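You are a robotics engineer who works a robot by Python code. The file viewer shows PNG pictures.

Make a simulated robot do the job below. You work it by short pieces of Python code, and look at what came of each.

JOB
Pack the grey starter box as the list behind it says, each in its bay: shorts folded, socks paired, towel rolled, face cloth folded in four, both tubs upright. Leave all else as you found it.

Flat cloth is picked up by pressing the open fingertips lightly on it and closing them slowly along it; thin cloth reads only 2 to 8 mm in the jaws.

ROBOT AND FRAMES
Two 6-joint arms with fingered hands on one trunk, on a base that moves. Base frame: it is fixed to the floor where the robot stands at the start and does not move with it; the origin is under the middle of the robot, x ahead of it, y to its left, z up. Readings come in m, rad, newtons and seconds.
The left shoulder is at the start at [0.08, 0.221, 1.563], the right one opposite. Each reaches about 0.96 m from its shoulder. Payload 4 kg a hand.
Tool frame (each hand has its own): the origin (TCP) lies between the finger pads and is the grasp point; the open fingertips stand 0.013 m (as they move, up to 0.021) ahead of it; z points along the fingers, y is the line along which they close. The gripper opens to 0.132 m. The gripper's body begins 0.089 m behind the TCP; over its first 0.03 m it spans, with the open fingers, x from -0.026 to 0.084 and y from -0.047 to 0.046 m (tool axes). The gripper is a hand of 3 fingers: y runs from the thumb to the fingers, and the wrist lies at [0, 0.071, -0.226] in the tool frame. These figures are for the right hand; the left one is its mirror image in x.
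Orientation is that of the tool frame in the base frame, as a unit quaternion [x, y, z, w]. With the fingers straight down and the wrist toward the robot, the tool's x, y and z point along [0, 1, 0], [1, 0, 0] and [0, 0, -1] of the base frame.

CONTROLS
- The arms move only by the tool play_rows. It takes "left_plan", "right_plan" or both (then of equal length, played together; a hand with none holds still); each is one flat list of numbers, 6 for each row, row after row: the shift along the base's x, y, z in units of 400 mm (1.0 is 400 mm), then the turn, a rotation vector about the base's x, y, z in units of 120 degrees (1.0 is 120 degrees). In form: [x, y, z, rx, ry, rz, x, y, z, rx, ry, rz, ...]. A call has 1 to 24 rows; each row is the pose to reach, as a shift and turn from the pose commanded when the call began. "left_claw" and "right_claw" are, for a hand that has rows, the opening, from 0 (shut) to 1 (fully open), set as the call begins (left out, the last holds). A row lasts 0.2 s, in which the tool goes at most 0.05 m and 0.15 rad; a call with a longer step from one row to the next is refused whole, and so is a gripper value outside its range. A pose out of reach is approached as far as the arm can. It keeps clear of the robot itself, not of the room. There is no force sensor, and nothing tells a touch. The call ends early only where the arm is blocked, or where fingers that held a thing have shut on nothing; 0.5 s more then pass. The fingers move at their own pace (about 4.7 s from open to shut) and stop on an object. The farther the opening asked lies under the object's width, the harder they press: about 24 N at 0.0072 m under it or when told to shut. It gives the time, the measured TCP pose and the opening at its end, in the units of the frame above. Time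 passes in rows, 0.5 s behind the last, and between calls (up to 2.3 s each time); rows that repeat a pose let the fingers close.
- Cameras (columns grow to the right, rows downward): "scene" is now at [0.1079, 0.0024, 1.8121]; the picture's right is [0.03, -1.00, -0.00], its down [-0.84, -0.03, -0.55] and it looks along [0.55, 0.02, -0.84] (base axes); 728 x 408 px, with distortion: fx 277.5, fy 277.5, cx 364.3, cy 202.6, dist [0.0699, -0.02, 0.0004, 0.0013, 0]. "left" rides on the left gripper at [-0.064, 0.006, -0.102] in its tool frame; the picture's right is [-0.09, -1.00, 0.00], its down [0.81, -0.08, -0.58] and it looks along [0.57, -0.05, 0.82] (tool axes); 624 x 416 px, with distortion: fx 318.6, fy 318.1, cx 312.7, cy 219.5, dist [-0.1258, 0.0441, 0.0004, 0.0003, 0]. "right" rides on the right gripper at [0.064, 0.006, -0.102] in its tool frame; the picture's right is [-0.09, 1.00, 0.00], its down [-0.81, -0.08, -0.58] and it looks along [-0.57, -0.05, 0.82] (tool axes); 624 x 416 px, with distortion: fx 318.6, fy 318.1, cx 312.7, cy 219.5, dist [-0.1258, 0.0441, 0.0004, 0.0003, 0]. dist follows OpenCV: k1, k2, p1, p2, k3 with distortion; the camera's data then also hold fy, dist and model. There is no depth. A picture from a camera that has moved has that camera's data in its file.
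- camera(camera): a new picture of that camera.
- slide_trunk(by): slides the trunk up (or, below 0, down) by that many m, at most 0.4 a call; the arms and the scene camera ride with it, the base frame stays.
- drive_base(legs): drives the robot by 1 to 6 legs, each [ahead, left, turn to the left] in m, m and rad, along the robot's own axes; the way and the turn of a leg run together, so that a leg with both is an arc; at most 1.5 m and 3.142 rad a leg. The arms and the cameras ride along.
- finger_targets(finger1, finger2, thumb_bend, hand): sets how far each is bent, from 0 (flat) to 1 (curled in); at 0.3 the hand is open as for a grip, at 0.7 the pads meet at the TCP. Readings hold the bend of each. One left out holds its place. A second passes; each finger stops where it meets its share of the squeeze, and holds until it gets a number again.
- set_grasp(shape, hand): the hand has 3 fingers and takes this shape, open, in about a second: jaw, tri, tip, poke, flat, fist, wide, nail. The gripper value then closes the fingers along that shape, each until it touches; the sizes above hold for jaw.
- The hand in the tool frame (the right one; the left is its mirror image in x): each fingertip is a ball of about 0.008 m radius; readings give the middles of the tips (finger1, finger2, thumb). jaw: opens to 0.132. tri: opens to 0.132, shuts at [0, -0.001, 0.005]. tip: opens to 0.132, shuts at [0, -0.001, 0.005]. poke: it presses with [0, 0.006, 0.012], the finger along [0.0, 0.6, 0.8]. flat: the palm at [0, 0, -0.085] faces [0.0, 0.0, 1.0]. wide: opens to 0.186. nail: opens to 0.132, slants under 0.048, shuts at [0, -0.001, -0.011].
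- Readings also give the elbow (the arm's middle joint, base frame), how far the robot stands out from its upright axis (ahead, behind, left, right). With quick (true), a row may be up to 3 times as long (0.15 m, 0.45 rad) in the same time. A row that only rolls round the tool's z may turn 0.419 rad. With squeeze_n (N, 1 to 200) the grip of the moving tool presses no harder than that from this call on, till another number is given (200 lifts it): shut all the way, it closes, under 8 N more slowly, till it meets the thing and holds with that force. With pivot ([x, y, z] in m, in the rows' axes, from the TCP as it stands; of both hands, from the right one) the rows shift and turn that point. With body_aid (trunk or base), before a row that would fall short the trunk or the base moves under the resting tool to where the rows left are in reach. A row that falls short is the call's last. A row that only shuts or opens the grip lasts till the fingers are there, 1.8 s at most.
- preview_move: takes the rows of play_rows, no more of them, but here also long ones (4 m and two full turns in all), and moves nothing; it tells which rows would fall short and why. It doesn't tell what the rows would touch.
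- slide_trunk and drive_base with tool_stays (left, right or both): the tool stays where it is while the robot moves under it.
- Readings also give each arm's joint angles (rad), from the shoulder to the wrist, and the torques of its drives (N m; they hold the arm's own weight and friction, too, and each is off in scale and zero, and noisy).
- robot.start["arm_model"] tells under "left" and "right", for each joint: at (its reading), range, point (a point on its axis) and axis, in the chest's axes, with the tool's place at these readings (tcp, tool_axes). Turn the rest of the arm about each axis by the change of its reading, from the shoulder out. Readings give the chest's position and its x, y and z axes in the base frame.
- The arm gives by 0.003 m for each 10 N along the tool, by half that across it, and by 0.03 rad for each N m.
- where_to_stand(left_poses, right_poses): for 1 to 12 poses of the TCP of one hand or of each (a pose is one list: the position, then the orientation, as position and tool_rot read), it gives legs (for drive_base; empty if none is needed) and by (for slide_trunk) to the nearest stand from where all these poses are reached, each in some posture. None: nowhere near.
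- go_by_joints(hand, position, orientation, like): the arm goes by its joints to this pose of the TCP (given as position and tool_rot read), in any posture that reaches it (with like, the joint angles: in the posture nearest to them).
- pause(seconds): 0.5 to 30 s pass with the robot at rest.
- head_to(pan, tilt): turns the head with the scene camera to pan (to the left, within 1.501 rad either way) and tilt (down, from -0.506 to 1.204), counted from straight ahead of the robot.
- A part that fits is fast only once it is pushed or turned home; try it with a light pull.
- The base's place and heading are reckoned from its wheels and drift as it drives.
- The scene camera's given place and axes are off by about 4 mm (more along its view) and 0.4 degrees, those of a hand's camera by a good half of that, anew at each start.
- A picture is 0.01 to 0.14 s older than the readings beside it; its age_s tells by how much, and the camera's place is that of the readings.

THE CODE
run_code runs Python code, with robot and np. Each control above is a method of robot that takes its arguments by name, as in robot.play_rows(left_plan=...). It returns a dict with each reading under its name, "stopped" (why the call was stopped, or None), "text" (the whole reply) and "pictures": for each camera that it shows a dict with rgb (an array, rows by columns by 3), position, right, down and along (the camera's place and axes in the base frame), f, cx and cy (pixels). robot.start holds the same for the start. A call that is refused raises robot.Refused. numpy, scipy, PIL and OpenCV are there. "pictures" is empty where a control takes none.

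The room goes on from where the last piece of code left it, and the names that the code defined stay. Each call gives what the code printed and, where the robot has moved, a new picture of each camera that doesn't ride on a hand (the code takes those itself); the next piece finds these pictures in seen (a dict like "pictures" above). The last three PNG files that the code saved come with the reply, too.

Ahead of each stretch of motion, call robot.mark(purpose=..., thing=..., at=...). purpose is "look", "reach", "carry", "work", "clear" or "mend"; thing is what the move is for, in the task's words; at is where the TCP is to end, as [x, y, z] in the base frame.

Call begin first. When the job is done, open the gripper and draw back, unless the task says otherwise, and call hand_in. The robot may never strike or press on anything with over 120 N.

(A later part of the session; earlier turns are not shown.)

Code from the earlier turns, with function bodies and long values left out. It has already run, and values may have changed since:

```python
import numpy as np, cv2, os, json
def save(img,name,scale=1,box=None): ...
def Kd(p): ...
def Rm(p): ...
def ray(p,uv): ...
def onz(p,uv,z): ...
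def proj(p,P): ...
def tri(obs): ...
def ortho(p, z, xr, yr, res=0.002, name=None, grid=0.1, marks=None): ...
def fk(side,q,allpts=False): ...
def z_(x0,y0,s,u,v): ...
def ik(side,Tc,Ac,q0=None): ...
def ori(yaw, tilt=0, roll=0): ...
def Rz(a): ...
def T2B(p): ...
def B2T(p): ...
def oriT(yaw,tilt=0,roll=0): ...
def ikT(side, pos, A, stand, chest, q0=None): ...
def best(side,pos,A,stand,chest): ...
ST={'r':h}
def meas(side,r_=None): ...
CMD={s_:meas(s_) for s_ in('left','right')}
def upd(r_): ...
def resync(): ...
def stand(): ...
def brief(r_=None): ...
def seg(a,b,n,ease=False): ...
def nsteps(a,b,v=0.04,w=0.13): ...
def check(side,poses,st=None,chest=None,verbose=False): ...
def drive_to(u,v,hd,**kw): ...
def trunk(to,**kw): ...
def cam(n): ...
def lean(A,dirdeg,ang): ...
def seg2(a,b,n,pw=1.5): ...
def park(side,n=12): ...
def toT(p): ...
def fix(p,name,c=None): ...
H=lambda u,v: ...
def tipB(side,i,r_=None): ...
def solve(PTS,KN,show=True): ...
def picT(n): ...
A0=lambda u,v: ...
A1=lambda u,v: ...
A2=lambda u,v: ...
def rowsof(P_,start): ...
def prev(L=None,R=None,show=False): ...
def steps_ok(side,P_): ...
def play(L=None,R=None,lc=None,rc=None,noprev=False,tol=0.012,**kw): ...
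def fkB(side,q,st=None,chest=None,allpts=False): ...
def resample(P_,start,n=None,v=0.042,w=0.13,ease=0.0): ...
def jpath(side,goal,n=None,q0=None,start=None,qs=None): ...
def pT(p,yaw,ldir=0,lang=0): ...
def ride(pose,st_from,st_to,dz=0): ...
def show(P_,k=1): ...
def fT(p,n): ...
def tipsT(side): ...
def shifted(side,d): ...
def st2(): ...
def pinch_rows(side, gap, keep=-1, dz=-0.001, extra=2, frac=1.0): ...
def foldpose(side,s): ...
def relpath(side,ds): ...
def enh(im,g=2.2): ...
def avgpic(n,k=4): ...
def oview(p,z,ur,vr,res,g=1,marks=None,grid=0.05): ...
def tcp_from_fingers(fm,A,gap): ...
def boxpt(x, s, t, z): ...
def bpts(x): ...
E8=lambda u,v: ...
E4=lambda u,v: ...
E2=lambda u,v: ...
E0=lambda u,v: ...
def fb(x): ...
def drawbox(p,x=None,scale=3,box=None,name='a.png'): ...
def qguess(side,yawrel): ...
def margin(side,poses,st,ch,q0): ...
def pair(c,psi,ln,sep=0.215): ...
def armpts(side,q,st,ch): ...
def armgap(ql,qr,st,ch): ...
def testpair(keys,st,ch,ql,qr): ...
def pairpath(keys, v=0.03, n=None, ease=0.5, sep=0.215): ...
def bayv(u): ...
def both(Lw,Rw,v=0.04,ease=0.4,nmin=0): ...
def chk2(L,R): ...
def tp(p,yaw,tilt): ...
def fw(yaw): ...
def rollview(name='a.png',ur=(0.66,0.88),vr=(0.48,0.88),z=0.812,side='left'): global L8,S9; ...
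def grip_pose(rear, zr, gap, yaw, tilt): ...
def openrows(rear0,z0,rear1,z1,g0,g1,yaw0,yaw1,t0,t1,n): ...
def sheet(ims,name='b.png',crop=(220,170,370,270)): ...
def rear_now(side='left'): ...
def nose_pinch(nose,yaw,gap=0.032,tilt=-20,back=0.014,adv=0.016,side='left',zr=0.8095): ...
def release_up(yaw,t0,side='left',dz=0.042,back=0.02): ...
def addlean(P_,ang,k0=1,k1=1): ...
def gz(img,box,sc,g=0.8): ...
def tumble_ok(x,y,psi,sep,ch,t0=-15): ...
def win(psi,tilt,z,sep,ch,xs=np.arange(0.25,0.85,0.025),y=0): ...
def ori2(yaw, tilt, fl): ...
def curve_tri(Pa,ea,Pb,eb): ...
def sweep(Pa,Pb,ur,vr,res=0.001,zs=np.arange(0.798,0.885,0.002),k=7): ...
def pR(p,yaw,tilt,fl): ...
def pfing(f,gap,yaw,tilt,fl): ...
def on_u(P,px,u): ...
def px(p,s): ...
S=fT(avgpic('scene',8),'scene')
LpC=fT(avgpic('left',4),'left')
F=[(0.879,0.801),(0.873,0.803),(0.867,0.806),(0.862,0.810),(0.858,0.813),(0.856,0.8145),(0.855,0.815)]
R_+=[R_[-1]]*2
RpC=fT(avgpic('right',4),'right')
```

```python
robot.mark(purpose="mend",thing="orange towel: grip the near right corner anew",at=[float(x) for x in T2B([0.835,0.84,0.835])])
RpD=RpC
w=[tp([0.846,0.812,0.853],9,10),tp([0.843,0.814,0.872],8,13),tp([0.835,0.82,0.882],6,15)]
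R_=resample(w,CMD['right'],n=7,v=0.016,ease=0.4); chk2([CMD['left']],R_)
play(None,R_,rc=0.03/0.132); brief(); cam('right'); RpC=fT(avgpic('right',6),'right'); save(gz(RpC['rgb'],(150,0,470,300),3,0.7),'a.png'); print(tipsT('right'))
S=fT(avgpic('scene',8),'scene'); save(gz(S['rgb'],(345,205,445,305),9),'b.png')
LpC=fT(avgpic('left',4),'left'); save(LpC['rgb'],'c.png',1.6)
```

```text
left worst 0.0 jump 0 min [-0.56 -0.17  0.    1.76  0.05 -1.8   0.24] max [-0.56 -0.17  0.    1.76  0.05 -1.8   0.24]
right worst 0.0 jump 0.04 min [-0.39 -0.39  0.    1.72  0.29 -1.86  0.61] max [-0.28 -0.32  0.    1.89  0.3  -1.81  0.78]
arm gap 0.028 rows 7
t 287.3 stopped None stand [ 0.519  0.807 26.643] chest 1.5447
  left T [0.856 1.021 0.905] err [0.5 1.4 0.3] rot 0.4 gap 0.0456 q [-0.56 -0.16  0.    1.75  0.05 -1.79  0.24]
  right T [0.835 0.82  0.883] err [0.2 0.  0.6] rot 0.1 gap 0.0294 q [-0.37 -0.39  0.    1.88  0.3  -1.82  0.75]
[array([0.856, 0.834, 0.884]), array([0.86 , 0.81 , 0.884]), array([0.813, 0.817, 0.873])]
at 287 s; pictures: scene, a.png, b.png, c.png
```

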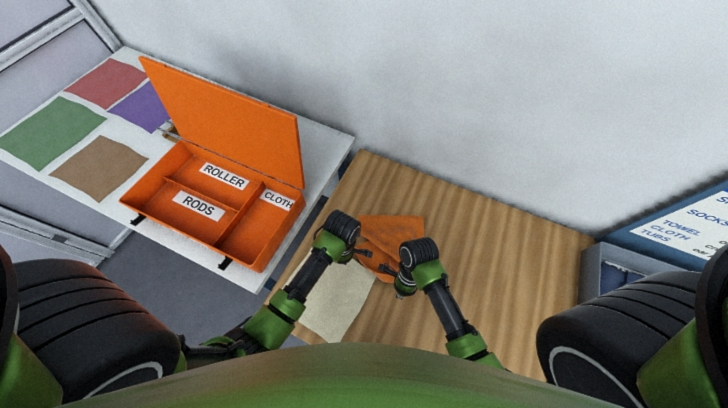

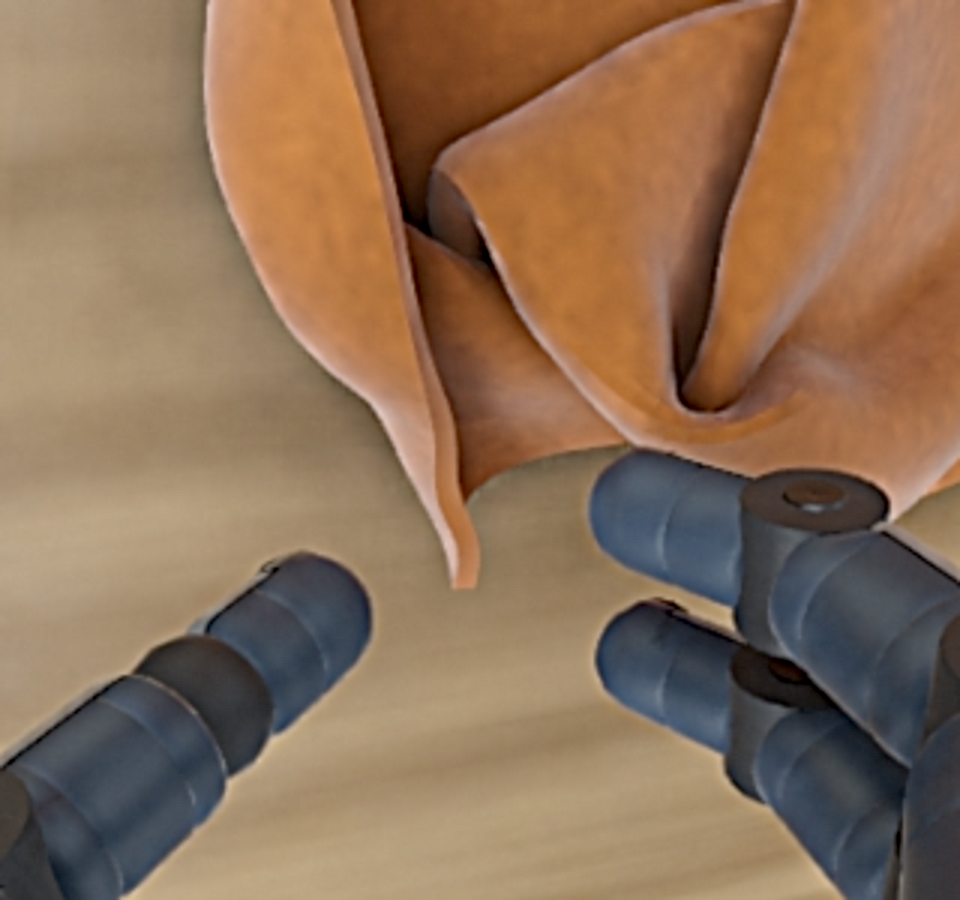

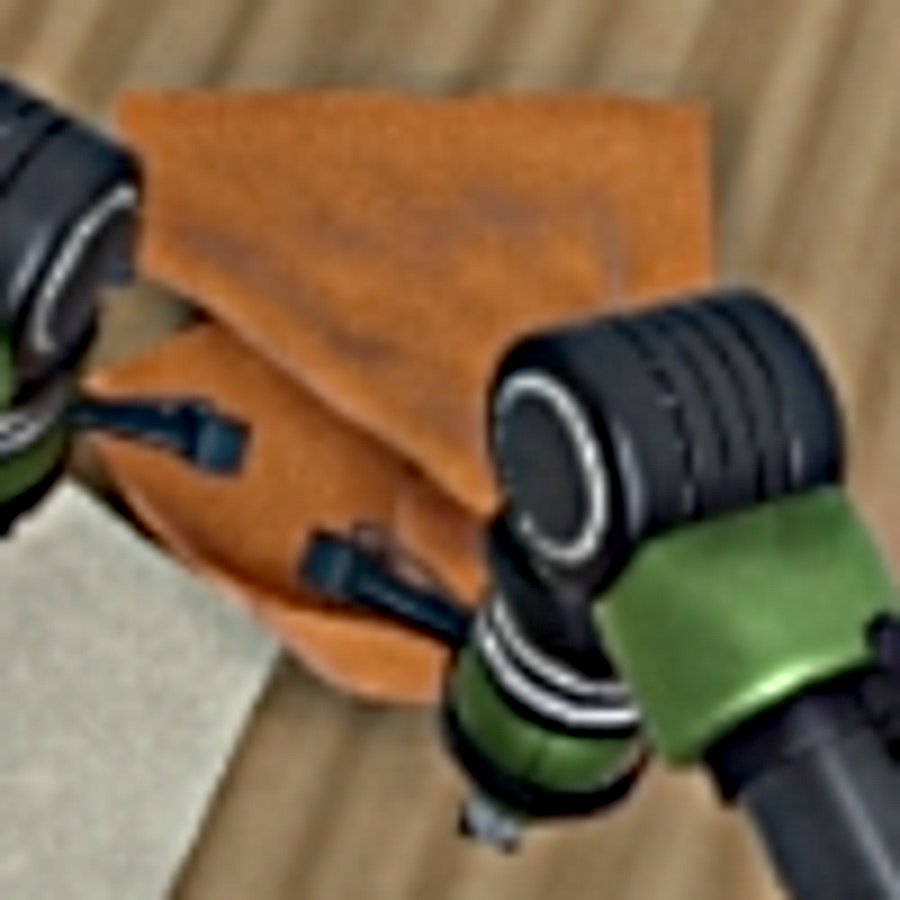

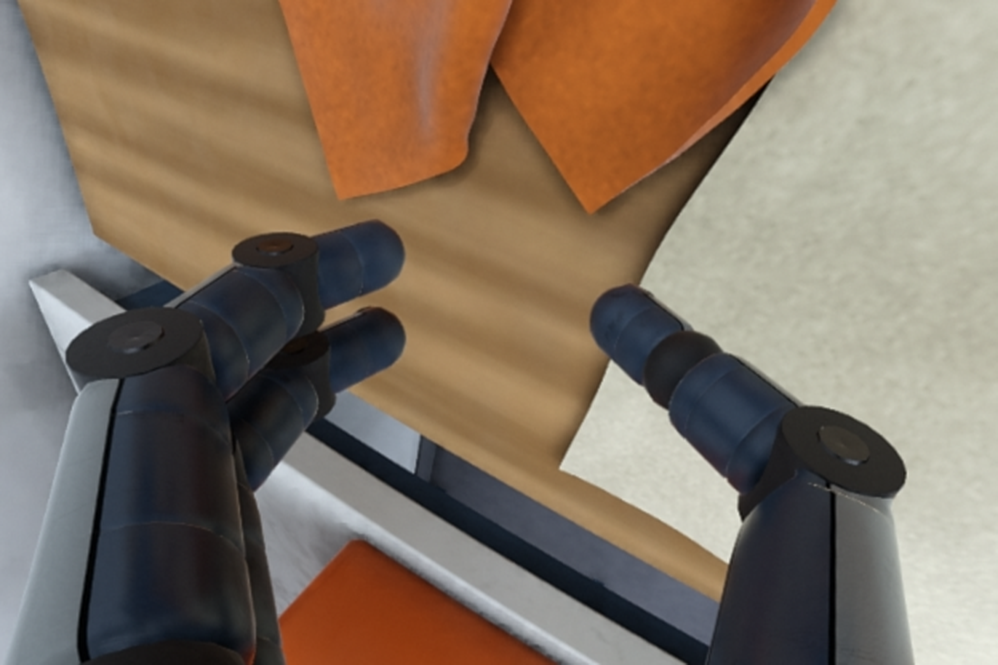

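```python
for z in (0.80,0.825,0.835,0.845,0.855):
    pts=np.array([onz(RpC,px(p,3)+[150,0],z) for p in [(464,587),(445,450),(412,300),(375,130),(345,0),(470,495),(625,440),(520,310),(440,165)]])
    print(z,np.round(pts[:,:2],3).tolist())
X,e=tri([(RpD,px((452,128),3)+[150,0]),(RpC,px((442,162),3)+[150,0])]); print('nose',np.round(X,4),e)
X,e=tri([(RpD,px((735,468),3)+[150,0]),(RpC,px((690,402),3)+[150,0])]); print('dimple',np.round(X,4),e)
R_=resample([tp([0.84,0.822,0.866],8,12)],CMD['right'],n=3,ease=0.4); chk2([CMD['left']],R_)
play(None,R_); cam('right'); RpE=fT(avgpic('right',6),'right'); save(gz(RpE['rgb'],(150,0,470,300),3,0.7),'a.png'); print(tipsT('right'))
```

```text
0.8 [[0.85, 0.777], [0.846, 0.81], [0.841, 0.841], [0.835, 0.872], [0.831, 0.892], [0.852, 0.8], [0.887, 0.809], [0.862, 0.838], [0.846, 0.866]]
0.825 [[0.844, 0.791], [0.841, 0.82], [0.836, 0.847], [0.831, 0.873], [0.827, 0.891], [0.846, 0.811], [0.876, 0.819], [0.855, 0.844], [0.841, 0.868]]
0.835 [[0.842, 0.797], [0.839, 0.824], [0.834, 0.849], [0.829, 0.874], [0.826, 0.89], [0.843, 0.815], [0.872, 0.823], [0.852, 0.847], [0.839, 0.869]]
0.845 [[0.84, 0.803], [0.837, 0.828], [0.832, 0.851], [0.828, 0.874], [0.825, 0.89], [0.841, 0.82], [0.867, 0.827], [0.849, 0.849], [0.837, 0.87]]
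0.855 [[0.837, 0.808], [0.835, 0.832], [0.83, 0.854], [0.826, 0.875], [0.824, 0.889], [0.838, 0.824], [0.863, 0.831], [0.846, 0.852], [0.835, 0.871]]
nose [0.836 0.871 0.851] [array([ 0.1, -0.5]), array([-0.1,  0.3])]
dimple [0.865 0.842 0.866] [array([7.1, 4.7]), array([-5.3, -2.8])]
left worst 0.0 jump 0 min [-0.56 -0.17  0.    1.76  0.05 -1.8   0.24] max [-0.56 -0.17  0.    1.76  0.05 -1.8   0.24]
right worst 0.0 jump 0.03 min [-0.38 -0.38  0.    1.8   0.31 -1.84  0.7 ] max [-0.35 -0.35  0.    1.86  0.31 -1.82  0.75]
arm gap 0.028 rows 3
[array([0.86 , 0.837, 0.867]), array([0.865, 0.813, 0.867]), array([0.818, 0.819, 0.859])]
at 288 s; pictures: scene, a.png
```

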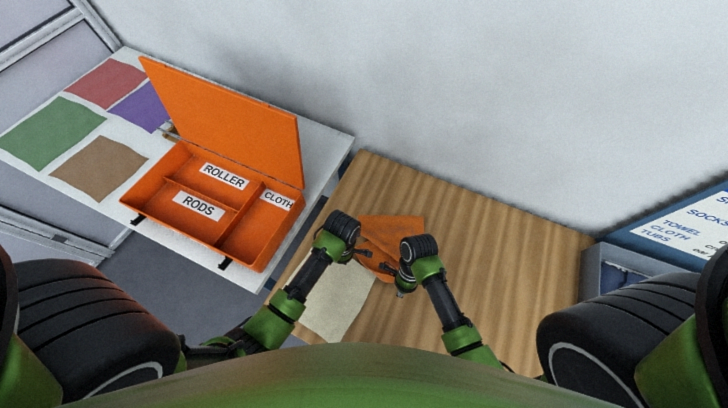

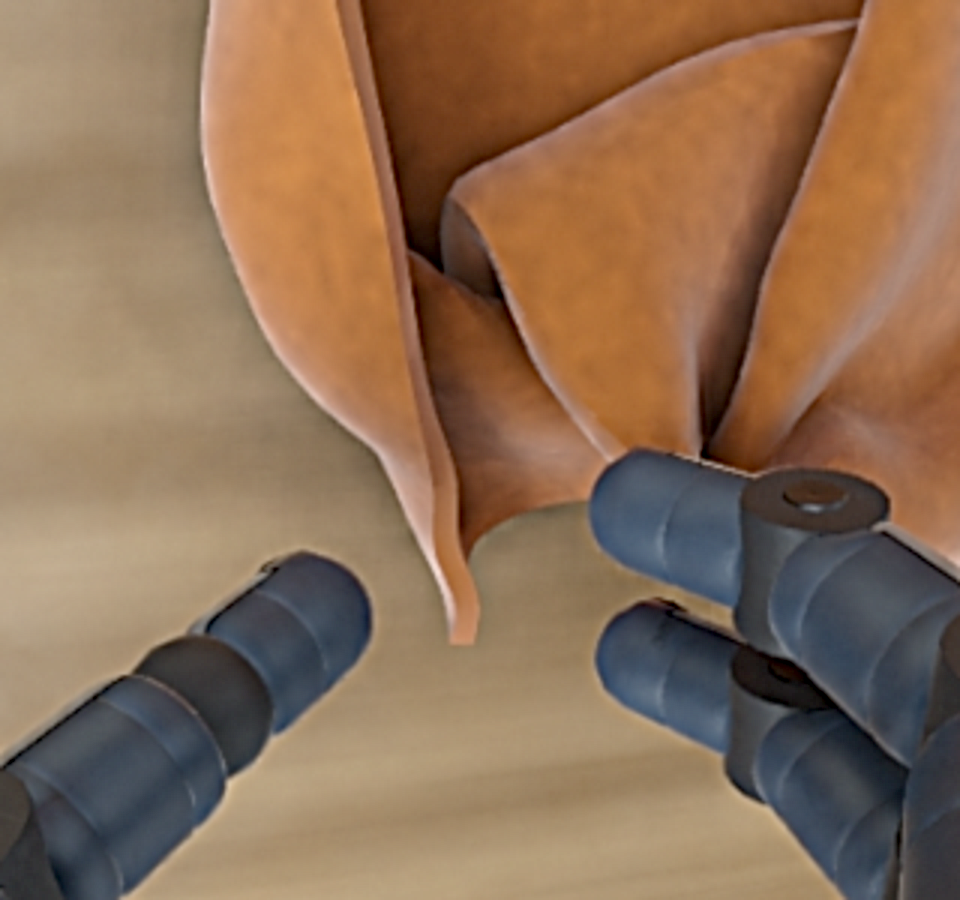

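```python
for nm,a,b in [('corner',(464,587),(462,644)),('kink',(378,408),(380,452)),('nose',(442,162),(455,188)),('base',(470,497),(469,555))]:
    X,e=tri([(RpC,px(a,3)+[150,0]),(RpE,px(b,3)+[150,0])]); print(nm,np.round(X,4),e)
X,e=tri([(RpD,px((452,128),3)+[150,0]),(RpE,px((455,188),3)+[150,0])]); print('nose',np.round(X,4),e)
for z in (0.80,0.825,0.835,0.845,0.855):
    pts=np.array([onz(RpE,px(p,3)+[150,0],z) for p in [(462,644),(445,480),(412,330),(375,130),(350,0),(469,555),(605,460),(530,350),(500,290)]])
    print(z,np.round(pts[:,:2],3).tolist())
```

```text
corner [0.842 0.797 0.835] [array([0.3, 0.1]), array([-0.4, -0.2])]
kink [0.83  0.829 0.826] [array([0.7, 0.5]), array([-0.7, -0.5])]
nose [0.841 0.869 0.827] [array([-0., -0.]), array([0., 0.])]
base [0.84  0.82  0.847] [array([0.3, 0.1]), array([-0.3, -0.2])]
nose [0.836 0.871 0.853] [array([ 1.4, -1.7]), array([-1. ,  1.3])]
0.8 [[0.85, 0.774], [0.845, 0.812], [0.839, 0.842], [0.832, 0.874], [0.829, 0.893], [0.851, 0.796], [0.878, 0.815], [0.861, 0.838], [0.854, 0.848]]
0.825 [[0.845, 0.79], [0.841, 0.823], [0.835, 0.848], [0.83, 0.876], [0.827, 0.892], [0.845, 0.809], [0.868, 0.825], [0.854, 0.844], [0.849, 0.854]]
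0.835 [[0.842, 0.797], [0.839, 0.827], [0.834, 0.85], [0.829, 0.876], [0.826, 0.891], [0.843, 0.814], [0.865, 0.829], [0.851, 0.847], [0.846, 0.856]]
0.845 [[0.84, 0.803], [0.837, 0.831], [0.832, 0.853], [0.828, 0.877], [0.825, 0.891], [0.841, 0.819], [0.861, 0.834], [0.848, 0.85], [0.844, 0.858]]
0.855 [[0.838, 0.81], [0.835, 0.836], [0.831, 0.855], [0.827, 0.878], [0.824, 0.89], [0.839, 0.824], [0.857, 0.838], [0.846, 0.853], [0.842, 0.86]]
at 288 s; pictures: none, as the robot has not moved
```

```python
w=[pfing([0.856,0.818,0.845],0.024,8,11,0),pfing([0.8545,0.817,0.8205],0.024,8,9,0)]
R_=resample(w,CMD['right'],v=0.012,ease=0.5); chk2([CMD['left']],R_)
play(None,R_,rc=0.024/0.132); cam('right'); RpF=fT(avgpic('right',6),'right'); save(gz(RpF['rgb'],(150,30,470,330),3,0.7),'a.png'); print(tipsT('right')); print(np.round(proj(RpF,[0.842,0.797,0.835])[0]-[150,30])*3)
```

```text
left worst 0.0 jump 0 min [-0.56 -0.17  0.    1.76  0.05 -1.8   0.24] max [-0.56 -0.17  0.    1.76  0.05 -1.8   0.24]
right worst 0.0 jump 0.04 min [-0.34 -0.35  0.    1.64  0.31 -1.83  0.63] max [-0.31 -0.31  0.    1.78  0.32 -1.77  0.69]
arm gap 0.035 rows 5
[array([0.852, 0.829, 0.822]), array([0.856, 0.805, 0.821]), array([0.814, 0.811, 0.817])]
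[561. 672.]
at 290 s; pictures: scene, a.png
```

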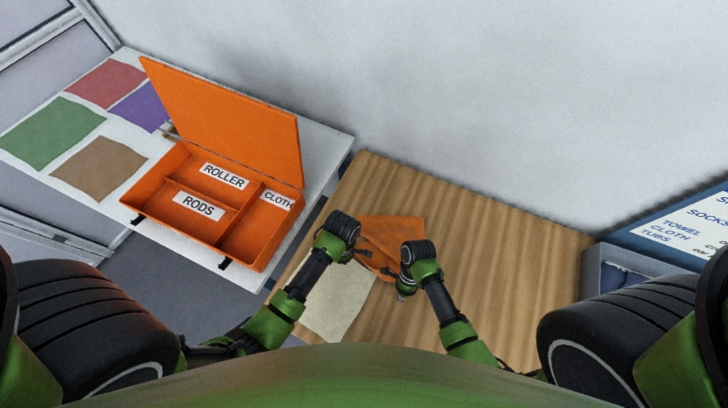

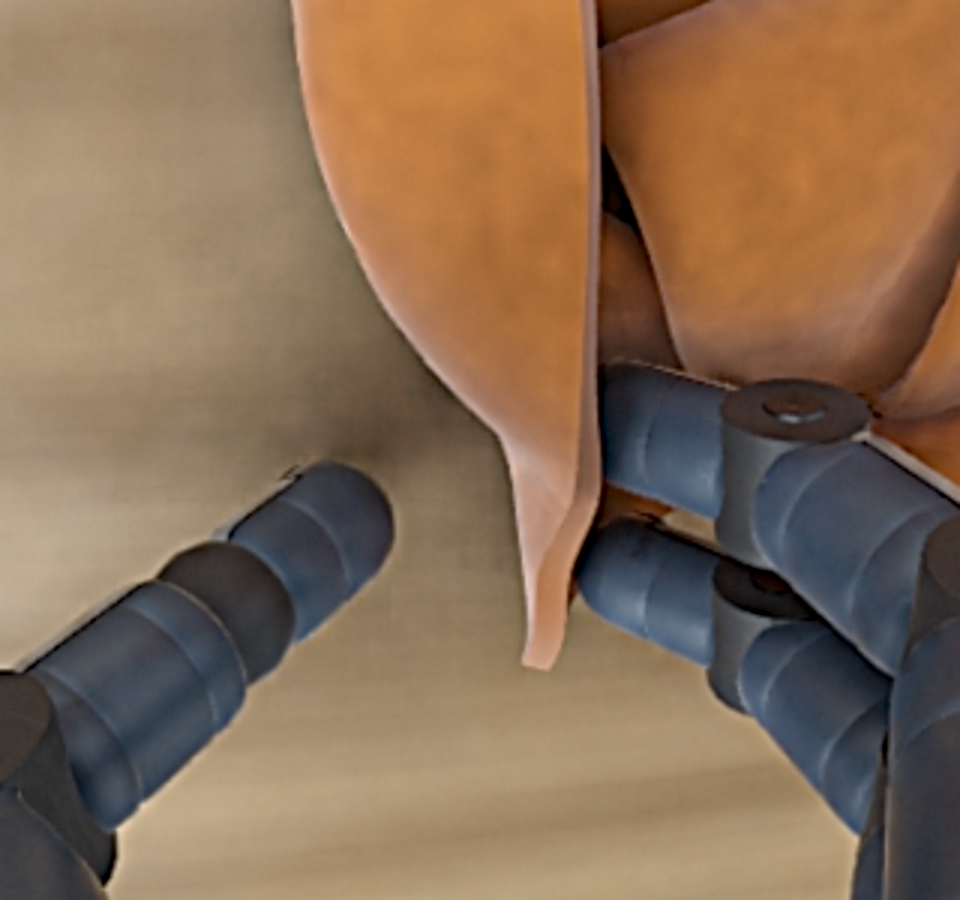

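```python
R_=[pfing([0.8545-0.0006*i,0.817,0.8205],max(0.024-0.0056*i,0.003),8,9,0) for i in range(1,5)]; R_+=[R_[-1]]*2
play(None,R_,rc=0); brief(); cam('right'); RpF=fT(avgpic('right',4),'right'); save(gz(RpF['rgb'],(150,30,470,330),3,0.7),'a.png'); print(tipsT('right'))
LpC=fT(avgpic('left',4),'left'); save(LpC['rgb'],'c.png',1.6)
```

```text
t 291.6 stopped None stand [ 0.519  0.807 26.643] chest 1.5447
  left T [0.856 1.022 0.905] err [0.6 1.5 0.2] rot 0.4 gap 0.0456 q [-0.56 -0.16  0.    1.75  0.05 -1.79  0.24]
  right T [0.842 0.816 0.826] err [-0.   0.6  1.1] rot 0.2 gap 0.0 q [-0.28 -0.29  0.    1.63  0.3  -1.79  0.6 ]
[array([0.848, 0.829, 0.82 ]), array([0.851, 0.805, 0.821]), array([0.836, 0.815, 0.819])]
at 292 s; pictures: scene, a.png, c.png
```

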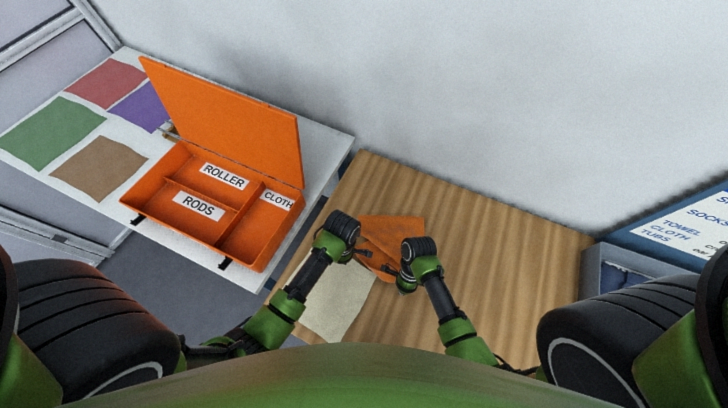

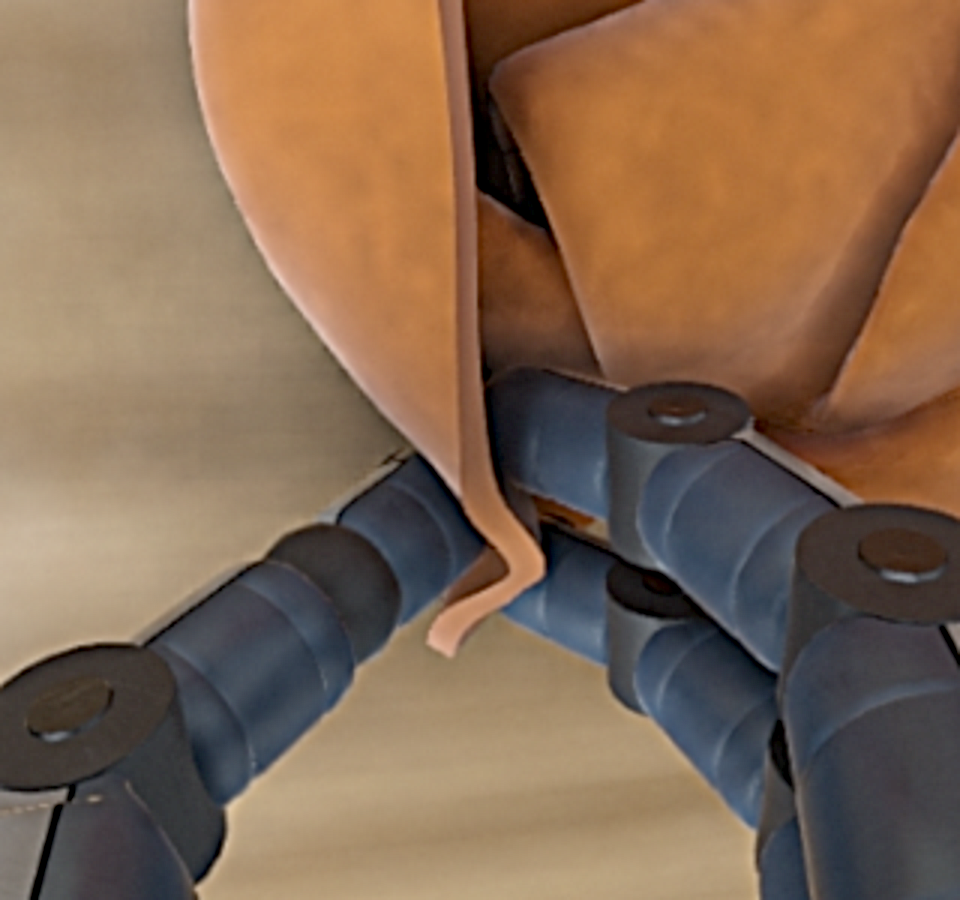

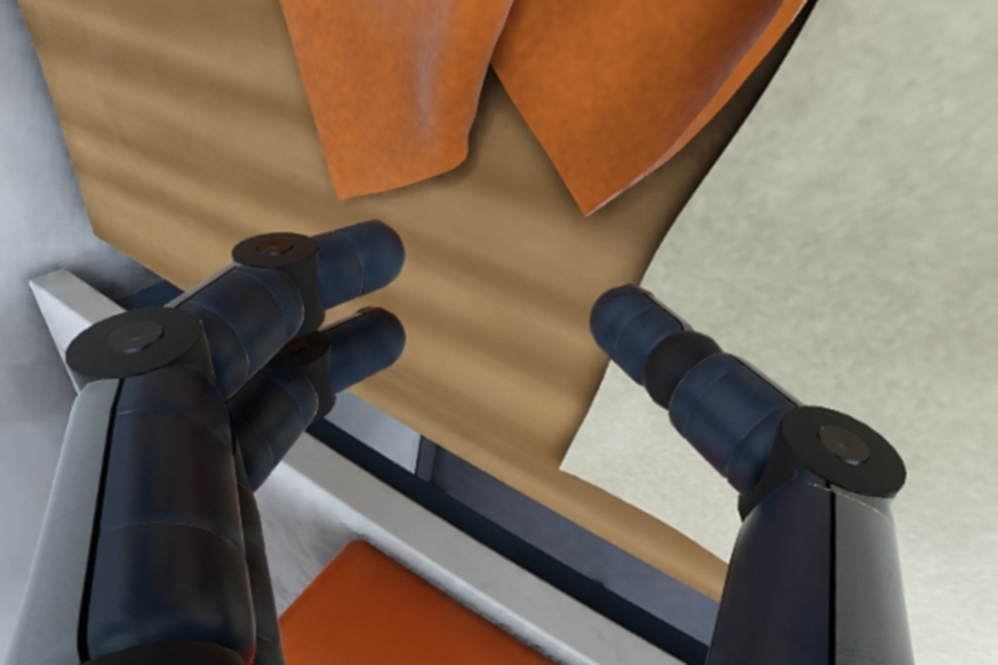

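```python
robot.mark(purpose="work",thing="orange towel: spread it out",at=[float(x) for x in T2B([0.84,0.795,0.925])])
w=[tp([0.838,0.812,0.85],6,12),tp([0.836,0.803,0.89],3,19),tp([0.84,0.795,0.925],2,25)]
R_=resample(w,CMD['right'],v=0.02,ease=0.5); chk2([CMD['left']],R_)
play(None,R_); brief(); cam('right'); RpF=fT(avgpic('right',4),'right'); save(RpF['rgb'],'a.png',1.6)
LpC=fT(avgpic('left',4),'left'); save(LpC['rgb'],'c.png',1.6)
S=fT(avgpic('scene',8),'scene'); save(gz(S['rgb'],(345,205,445,305),9),'b.png')
```

```text
left worst 0.0 jump 0 min [-0.56 -0.17  0.    1.76  0.05 -1.8   0.24] max [-0.56 -0.17  0.    1.76  0.05 -1.8   0.24]
right worst 0.0 jump 0.09 min [-0.44 -0.53  0.    1.69  0.2  -1.79  0.65] max [-0.3  -0.32  0.    2.09  0.31 -1.73  0.89]
arm gap 0.042 rows 7
t 293.7 stopped None stand [ 0.519  0.807 26.643] chest 1.5447
  left T [0.855 1.021 0.905] err [0.4 1.3 0.3] rot 0.4 gap 0.0456 q [-0.56 -0.16  0.    1.75  0.05 -1.79  0.24]
  right T [0.84  0.796 0.926] err [0.1 0.6 1. ] rot 0.2 gap 0.0 q [-0.42 -0.52  0.    2.09  0.2  -1.74  0.86]
at 294 s; pictures: scene, a.png, c.png, b.png
```

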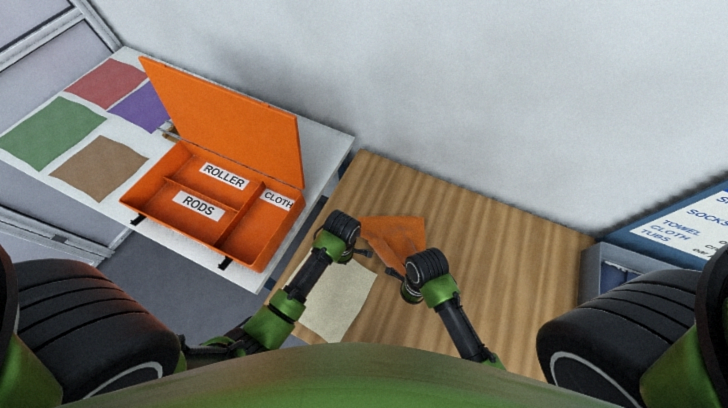

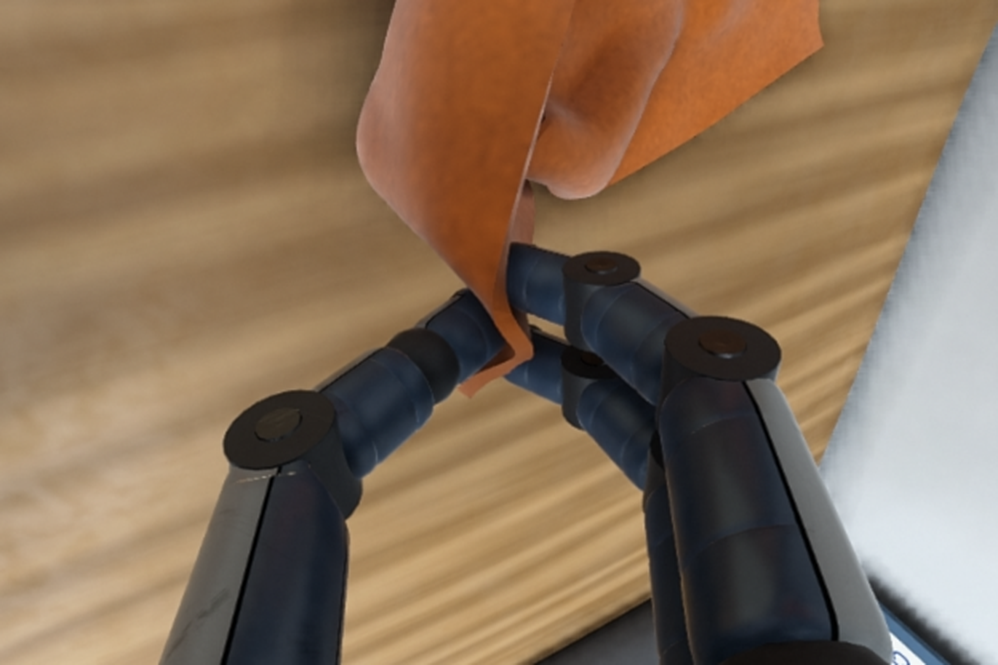

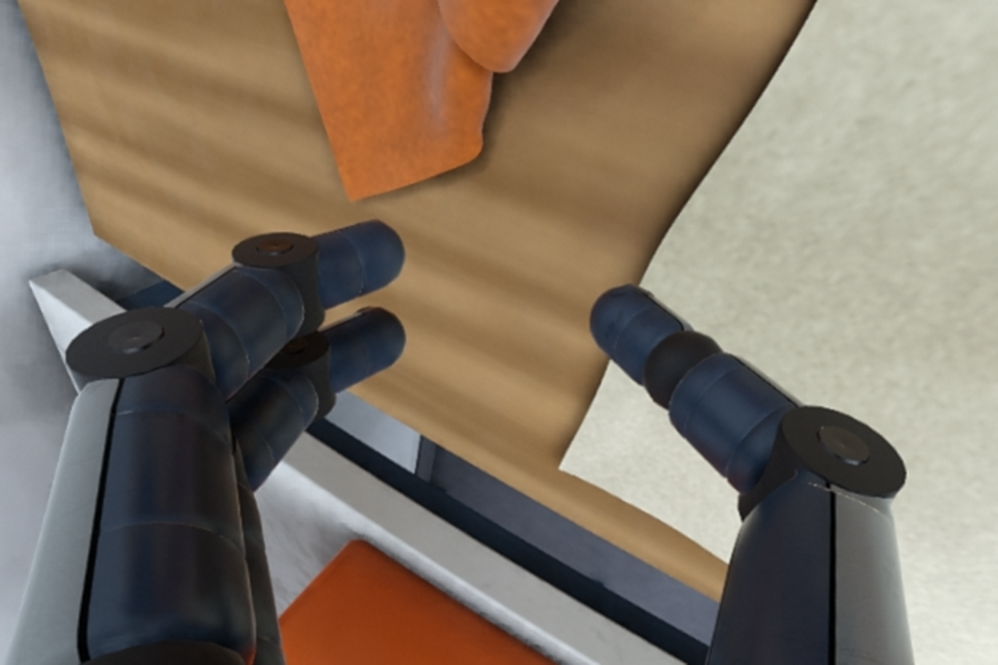

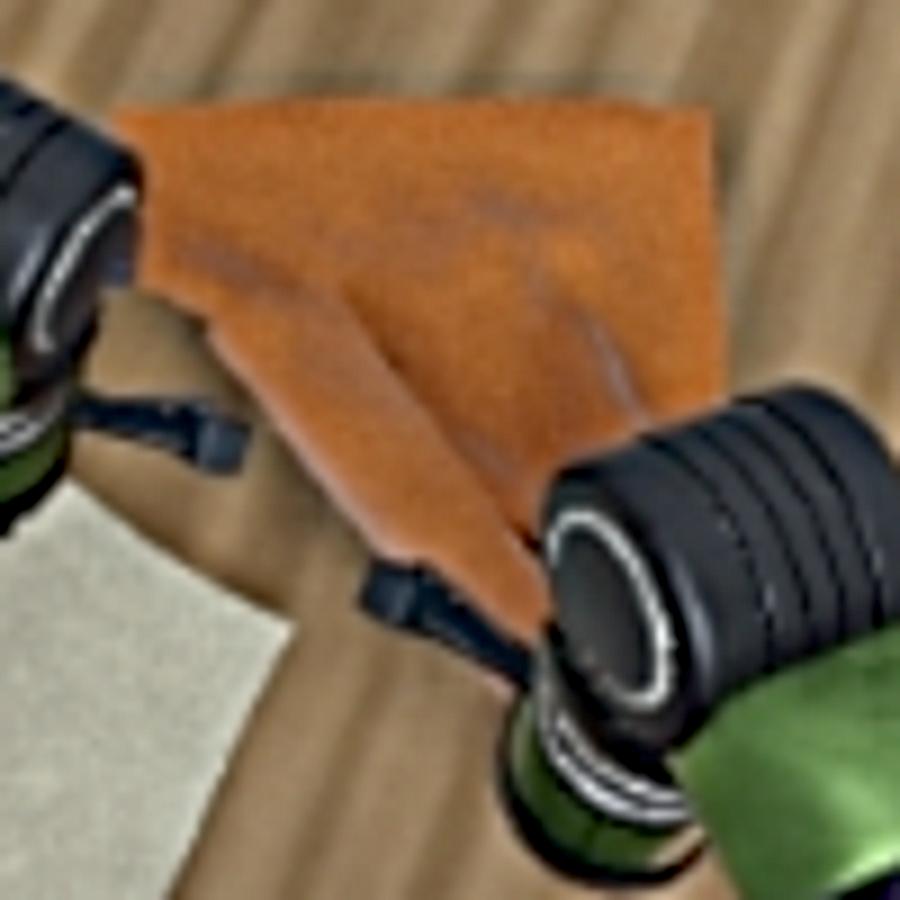

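```python
robot.mark(purpose="reach",thing="orange towel: near left corner",at=[float(x) for x in T2B([0.94,0.98,0.85])])
LpD=LpC; SD=S
for z in (0.81,0.83,0.85,0.87): print(z,[np.round(onz(S,px(p,9)+[345,205],z)[:2],3).tolist() for p in [(335,285),(400,375),(470,470),(545,570),(210,320),(380,550)]], np.round(onz(LpC,px((505,72),1.6),z)[:2],3),np.round(onz(LpC,px((440,10),1.6),z)[:2],3))
L_=resample([tp([0.925,0.985,0.925],-5,27)],CMD['left'],v=0.025,ease=0.6); chk2(L_,[CMD['right']])
```

```text
0.81 [[0.957, 0.951], [0.934, 0.911], [0.911, 0.87], [0.888, 0.828], [0.92, 0.99], [0.866, 0.889]] [0.914 0.986] [0.946 0.973]
0.83 [[0.95, 0.949], [0.927, 0.91], [0.905, 0.87], [0.882, 0.829], [0.913, 0.987], [0.86, 0.888]] [0.904 0.983] [0.933 0.971]
0.85 [[0.942, 0.947], [0.92, 0.909], [0.898, 0.869], [0.876, 0.829], [0.907, 0.984], [0.855, 0.887]] [0.894 0.979] [0.919 0.968]
0.87 [[0.935, 0.945], [0.914, 0.907], [0.892, 0.869], [0.871, 0.83], [0.9, 0.981], [0.85, 0.886]] [0.885 0.976] [0.906 0.966]
left worst 0.0 jump 0.05 min [-0.6  -0.14  0.    1.61  0.01 -1.87  0.05] max [-0.56  0.03  0.    1.74  0.05 -1.81  0.21]
right worst 0.0 jump 0 min [-0.44 -0.53  0.    2.09  0.2  -1.73  0.89] max [-0.44 -0.53  0.    2.09  0.2  -1.73  0.89]
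arm gap 0.051 rows 5
at 294 s; pictures: none, as the robot has not moved
```

```python
L_=resample([tp([0.93,0.975,0.92],-12,27)],CMD['left'],v=0.025,ease=0.6); chk2(L_,[CMD['right']])
play(L_,None); brief(); cam('left'); LpE=fT(avgpic('left',6),'left'); save(gz(LpE['rgb'],(0,0,624,416),2,0.8),'c.png'); print(np.round(LpE['position'],3))
```

```text
left worst 0.0 jump 0.08 min [-0.61 -0.14  0.    1.58 -0.01 -1.86 -0.06] max [-0.57  0.05  0.    1.74  0.04 -1.81  0.2 ]
right worst 0.0 jump 0 min [-0.44 -0.53  0.    2.09  0.2  -1.73  0.89] max [-0.44 -0.53  0.    2.09  0.2  -1.73  0.89]
arm gap 0.049 rows 5
t 295.2 stopped None stand [ 0.519  0.807 26.643] chest 1.5447
  left T [0.931 0.976 0.921] err [0.9 1.3 1. ] rot 0.2 gap 0.0456 q [-0.61  0.06  0.    1.57 -0.02 -1.86 -0.06]
  right T [0.841 0.796 0.926] err [0.6 0.7 0.8] rot 0.2 gap 0.0 q [-0.42 -0.52  0.    2.08  0.2  -1.74  0.86]
[0.879 0.922 1.011]
at 295 s; pictures: scene, c.png
```

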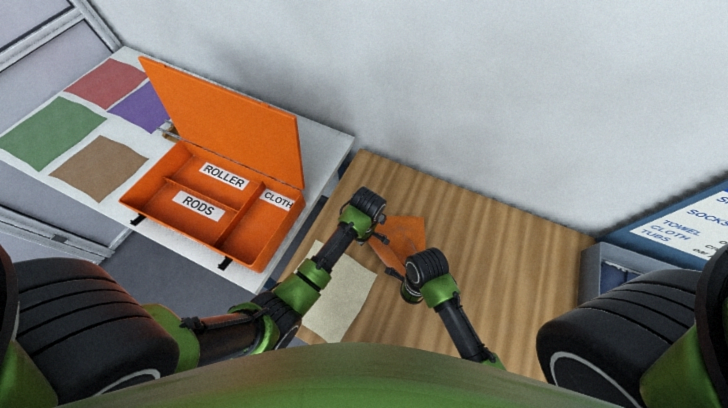

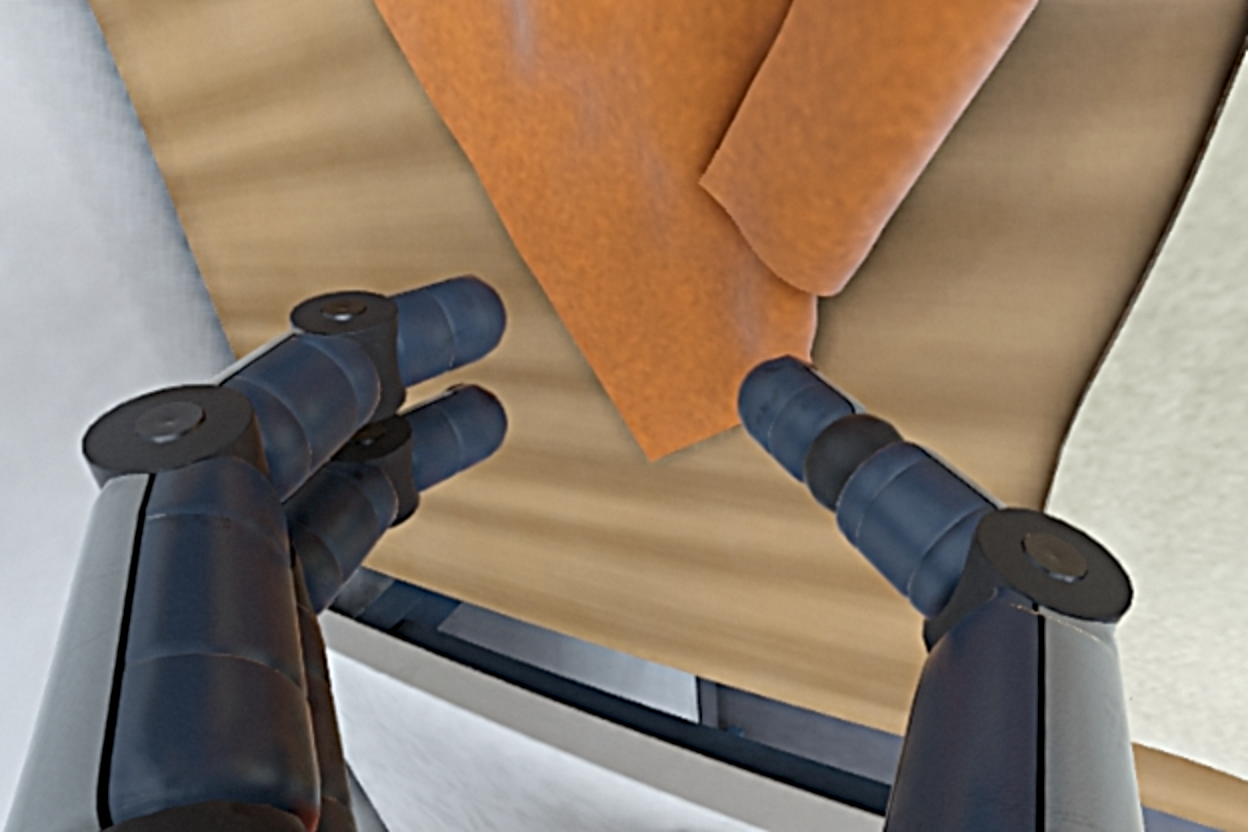

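```python
robot.mark(purpose="work",thing="orange towel: spread it out",at=[float(x) for x in T2B([0.825,0.785,1.0])])
w=[tp([0.83,0.79,0.96],4,33),tp([0.825,0.785,1.0],6,42)]
R_=resample(w,CMD['right'],v=0.02,ease=0.5); chk2([CMD['left']],R_)
play(None,R_); brief(); cam('right'); RpF=fT(avgpic('right',4),'right'); save(RpF['rgb'],'a.png',1.6)
LpF=fT(avgpic('left',4),'left'); save(LpF['rgb'],'c.png',1.6)
S=fT(avgpic('scene',8),'scene'); save(gz(S['rgb'],(345,205,445,305),9),'b.png')
```

```text
left worst 0.0 jump 0 min [-0.61  0.05  0.    1.58 -0.01 -1.86 -0.06] max [-0.61  0.05  0.    1.58 -0.01 -1.86 -0.06]
right worst 0.0 jump 0.1 min [-0.85 -0.7   0.    2.13 -0.03 -1.71  0.92] max [-0.49 -0.56  0.    2.33  0.18 -1.62  1.21]
arm gap 0.066 rows 5
t 297.0 stopped None stand [ 0.519  0.807 26.643] chest 1.5447
  left T [0.93  0.976 0.92 ] err [0.5 1.3 0.5] rot 0.3 gap 0.0456 q [-0.61  0.06  0.    1.57 -0.02 -1.85 -0.06]
  right T [0.826 0.785 1.001] err [0.6 0.2 1.2] rot 0.2 gap 0.0 q [-0.81 -0.7   0.    2.33 -0.03 -1.62  1.16]
at 297 s; pictures: scene, a.png, c.png, b.png
```

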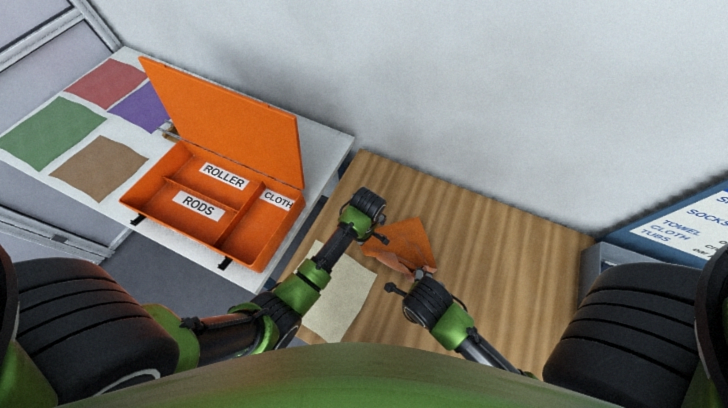

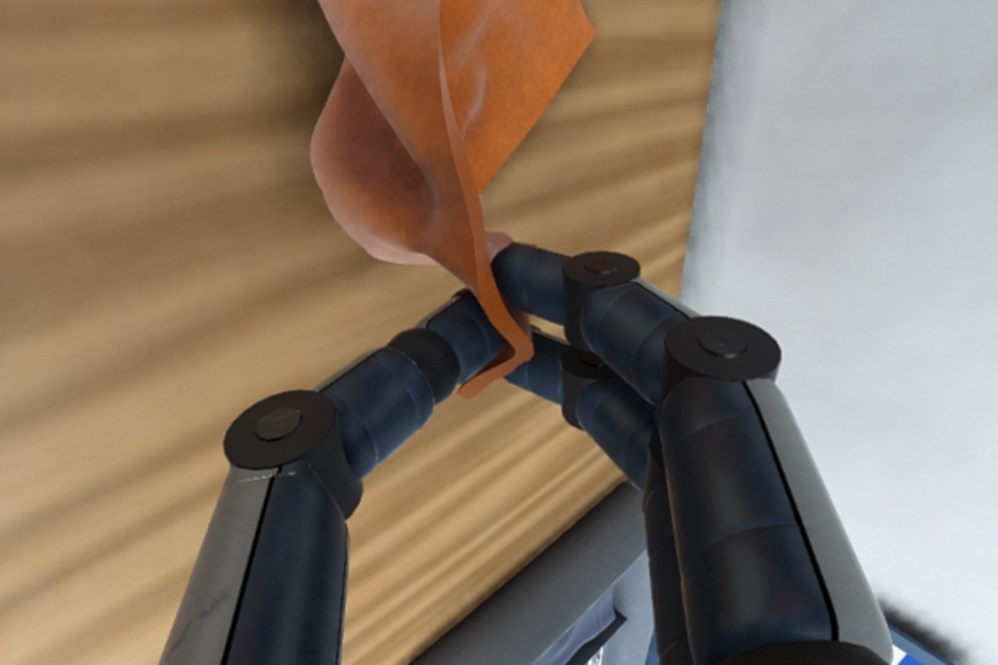

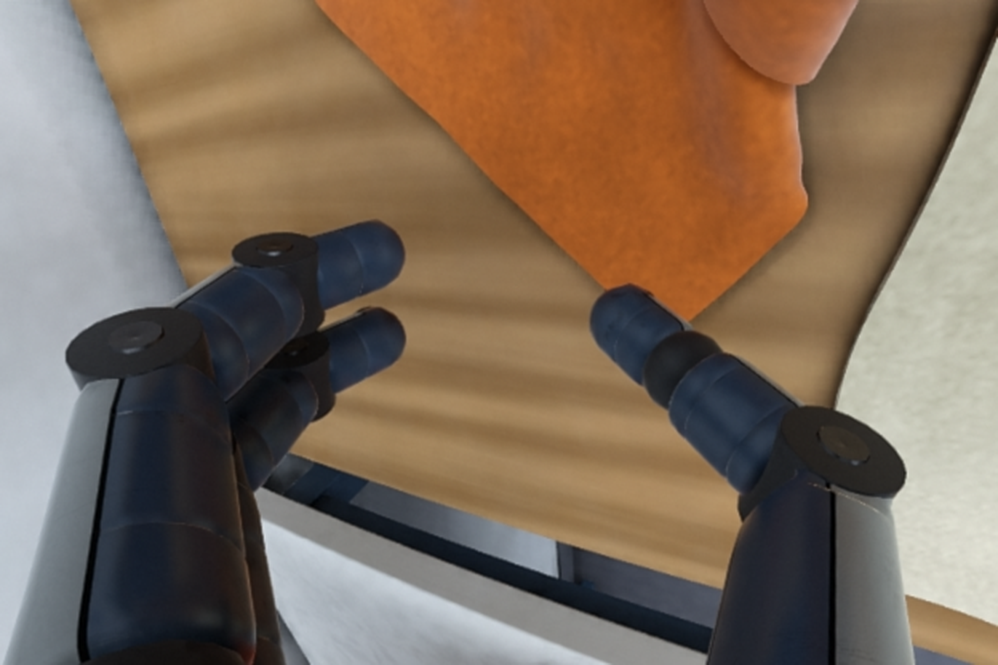

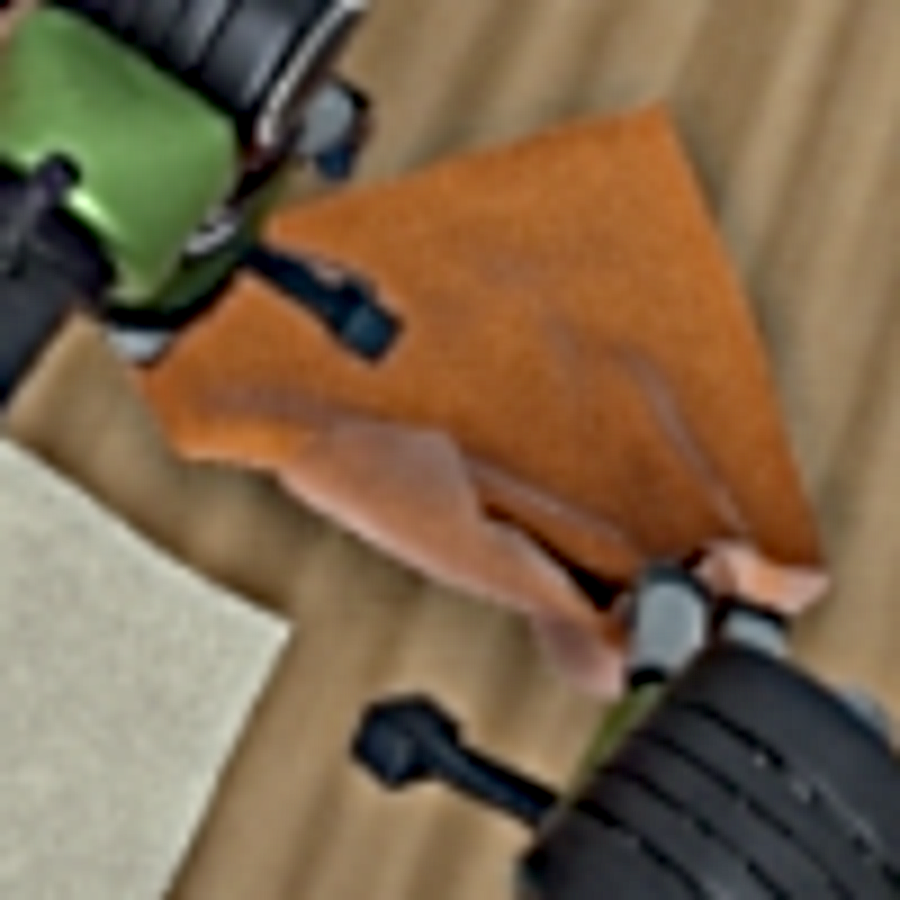

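```python
s0=np.array(stand()); s1=np.array([0.33,0.66,0.0])
ql=np.array(ST['r']['left_joint angles']); qr=np.array(ST['r']['right_joint angles'])
for k in np.linspace(0,1,7):
    st=tuple(s0+(s1-s0)*k)
    ml,ql=margin('left',[CMD['left']],st,1.545,ql); mr,qr=margin('right',[CMD['right']],st,1.545,qr); ql=ql[0]; qr=qr[0]
    print(np.round(st,2),round(ml,2),round(mr,2),round(armgap(ql,qr,st,1.545),3),np.round(ql,2),np.round(qr,2))
```

```text
[ 0.52  0.81 26.64] 0.14 0.22 0.093 [-0.61  0.05  0.    1.58 -0.01 -1.86 -0.06] [-0.85 -0.7   0.    2.33 -0.03 -1.62  1.21]
[ 0.49  0.78 22.2 ] 0.15 0.29 0.093 [-0.48  0.08  0.    1.54 -0.03 -1.85 -0.13] [-0.74 -0.55  0.    2.26 -0.03 -1.7   1.02]
[ 0.46  0.76 17.76] 0.16 0.24 0.093 [-0.34  0.11  0.    1.51 -0.04 -1.84 -0.19] [-0.71 -0.39  0.    2.16 -0.03 -1.76  0.91]
[ 0.42  0.73 13.32] 0.17 0.21 0.09 [-0.2   0.15  0.    1.46 -0.06 -1.83 -0.25] [-0.72 -0.24  0.    2.05 -0.02 -1.79  0.84]
[0.39 0.71 8.88] 0.19 0.2 0.084 [-0.06  0.19  0.    1.4  -0.07 -1.81 -0.31] [-0.74 -0.09  0.    1.91 -0.02 -1.8   0.79]
[0.36 0.68 4.44] 0.21 0.22 0.074 [ 0.08  0.24  0.    1.34 -0.08 -1.79 -0.37] [-0.78  0.06  0.    1.74 -0.02 -1.78  0.75]
[0.33 0.66 0.  ] 0.24 0.26 0.062 [ 0.21  0.3   0.    1.25 -0.09 -1.76 -0.43] [-0.82  0.21  0.    1.56 -0.02 -1.74  0.71]
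at 297 s; pictures: none, as the robot has not moved
```

```python
robot.mark(purpose="work",thing="orange towel: lift and spread it",at=[float(x) for x in T2B([0.78,0.62,1.17])])
r=drive_to(0.33,0.66,0,tool_stays='both'); print(r['stopped'])
cam('right'); resync(); brief()
S=fT(avgpic('scene',8),'scene'); save(gz(S['rgb'],(200,120,400,270),5),'b.png')
```

```text
None
t 303.1 stopped None stand [0.326 0.663 0.401] chest 1.5447
  left T [0.926 0.982 0.92 ] err [0. 0. 0.] rot 0.0 gap 0.0456 q [ 0.21  0.31  0.    1.24 -0.09 -1.76 -0.42]
  right T [0.822 0.791 1.   ] err [0. 0. 0.] rot 0.0 gap 0.0 q [-0.81  0.21  0.    1.56 -0.02 -1.74  0.7 ]
at 303 s; pictures: scene, b.png
```

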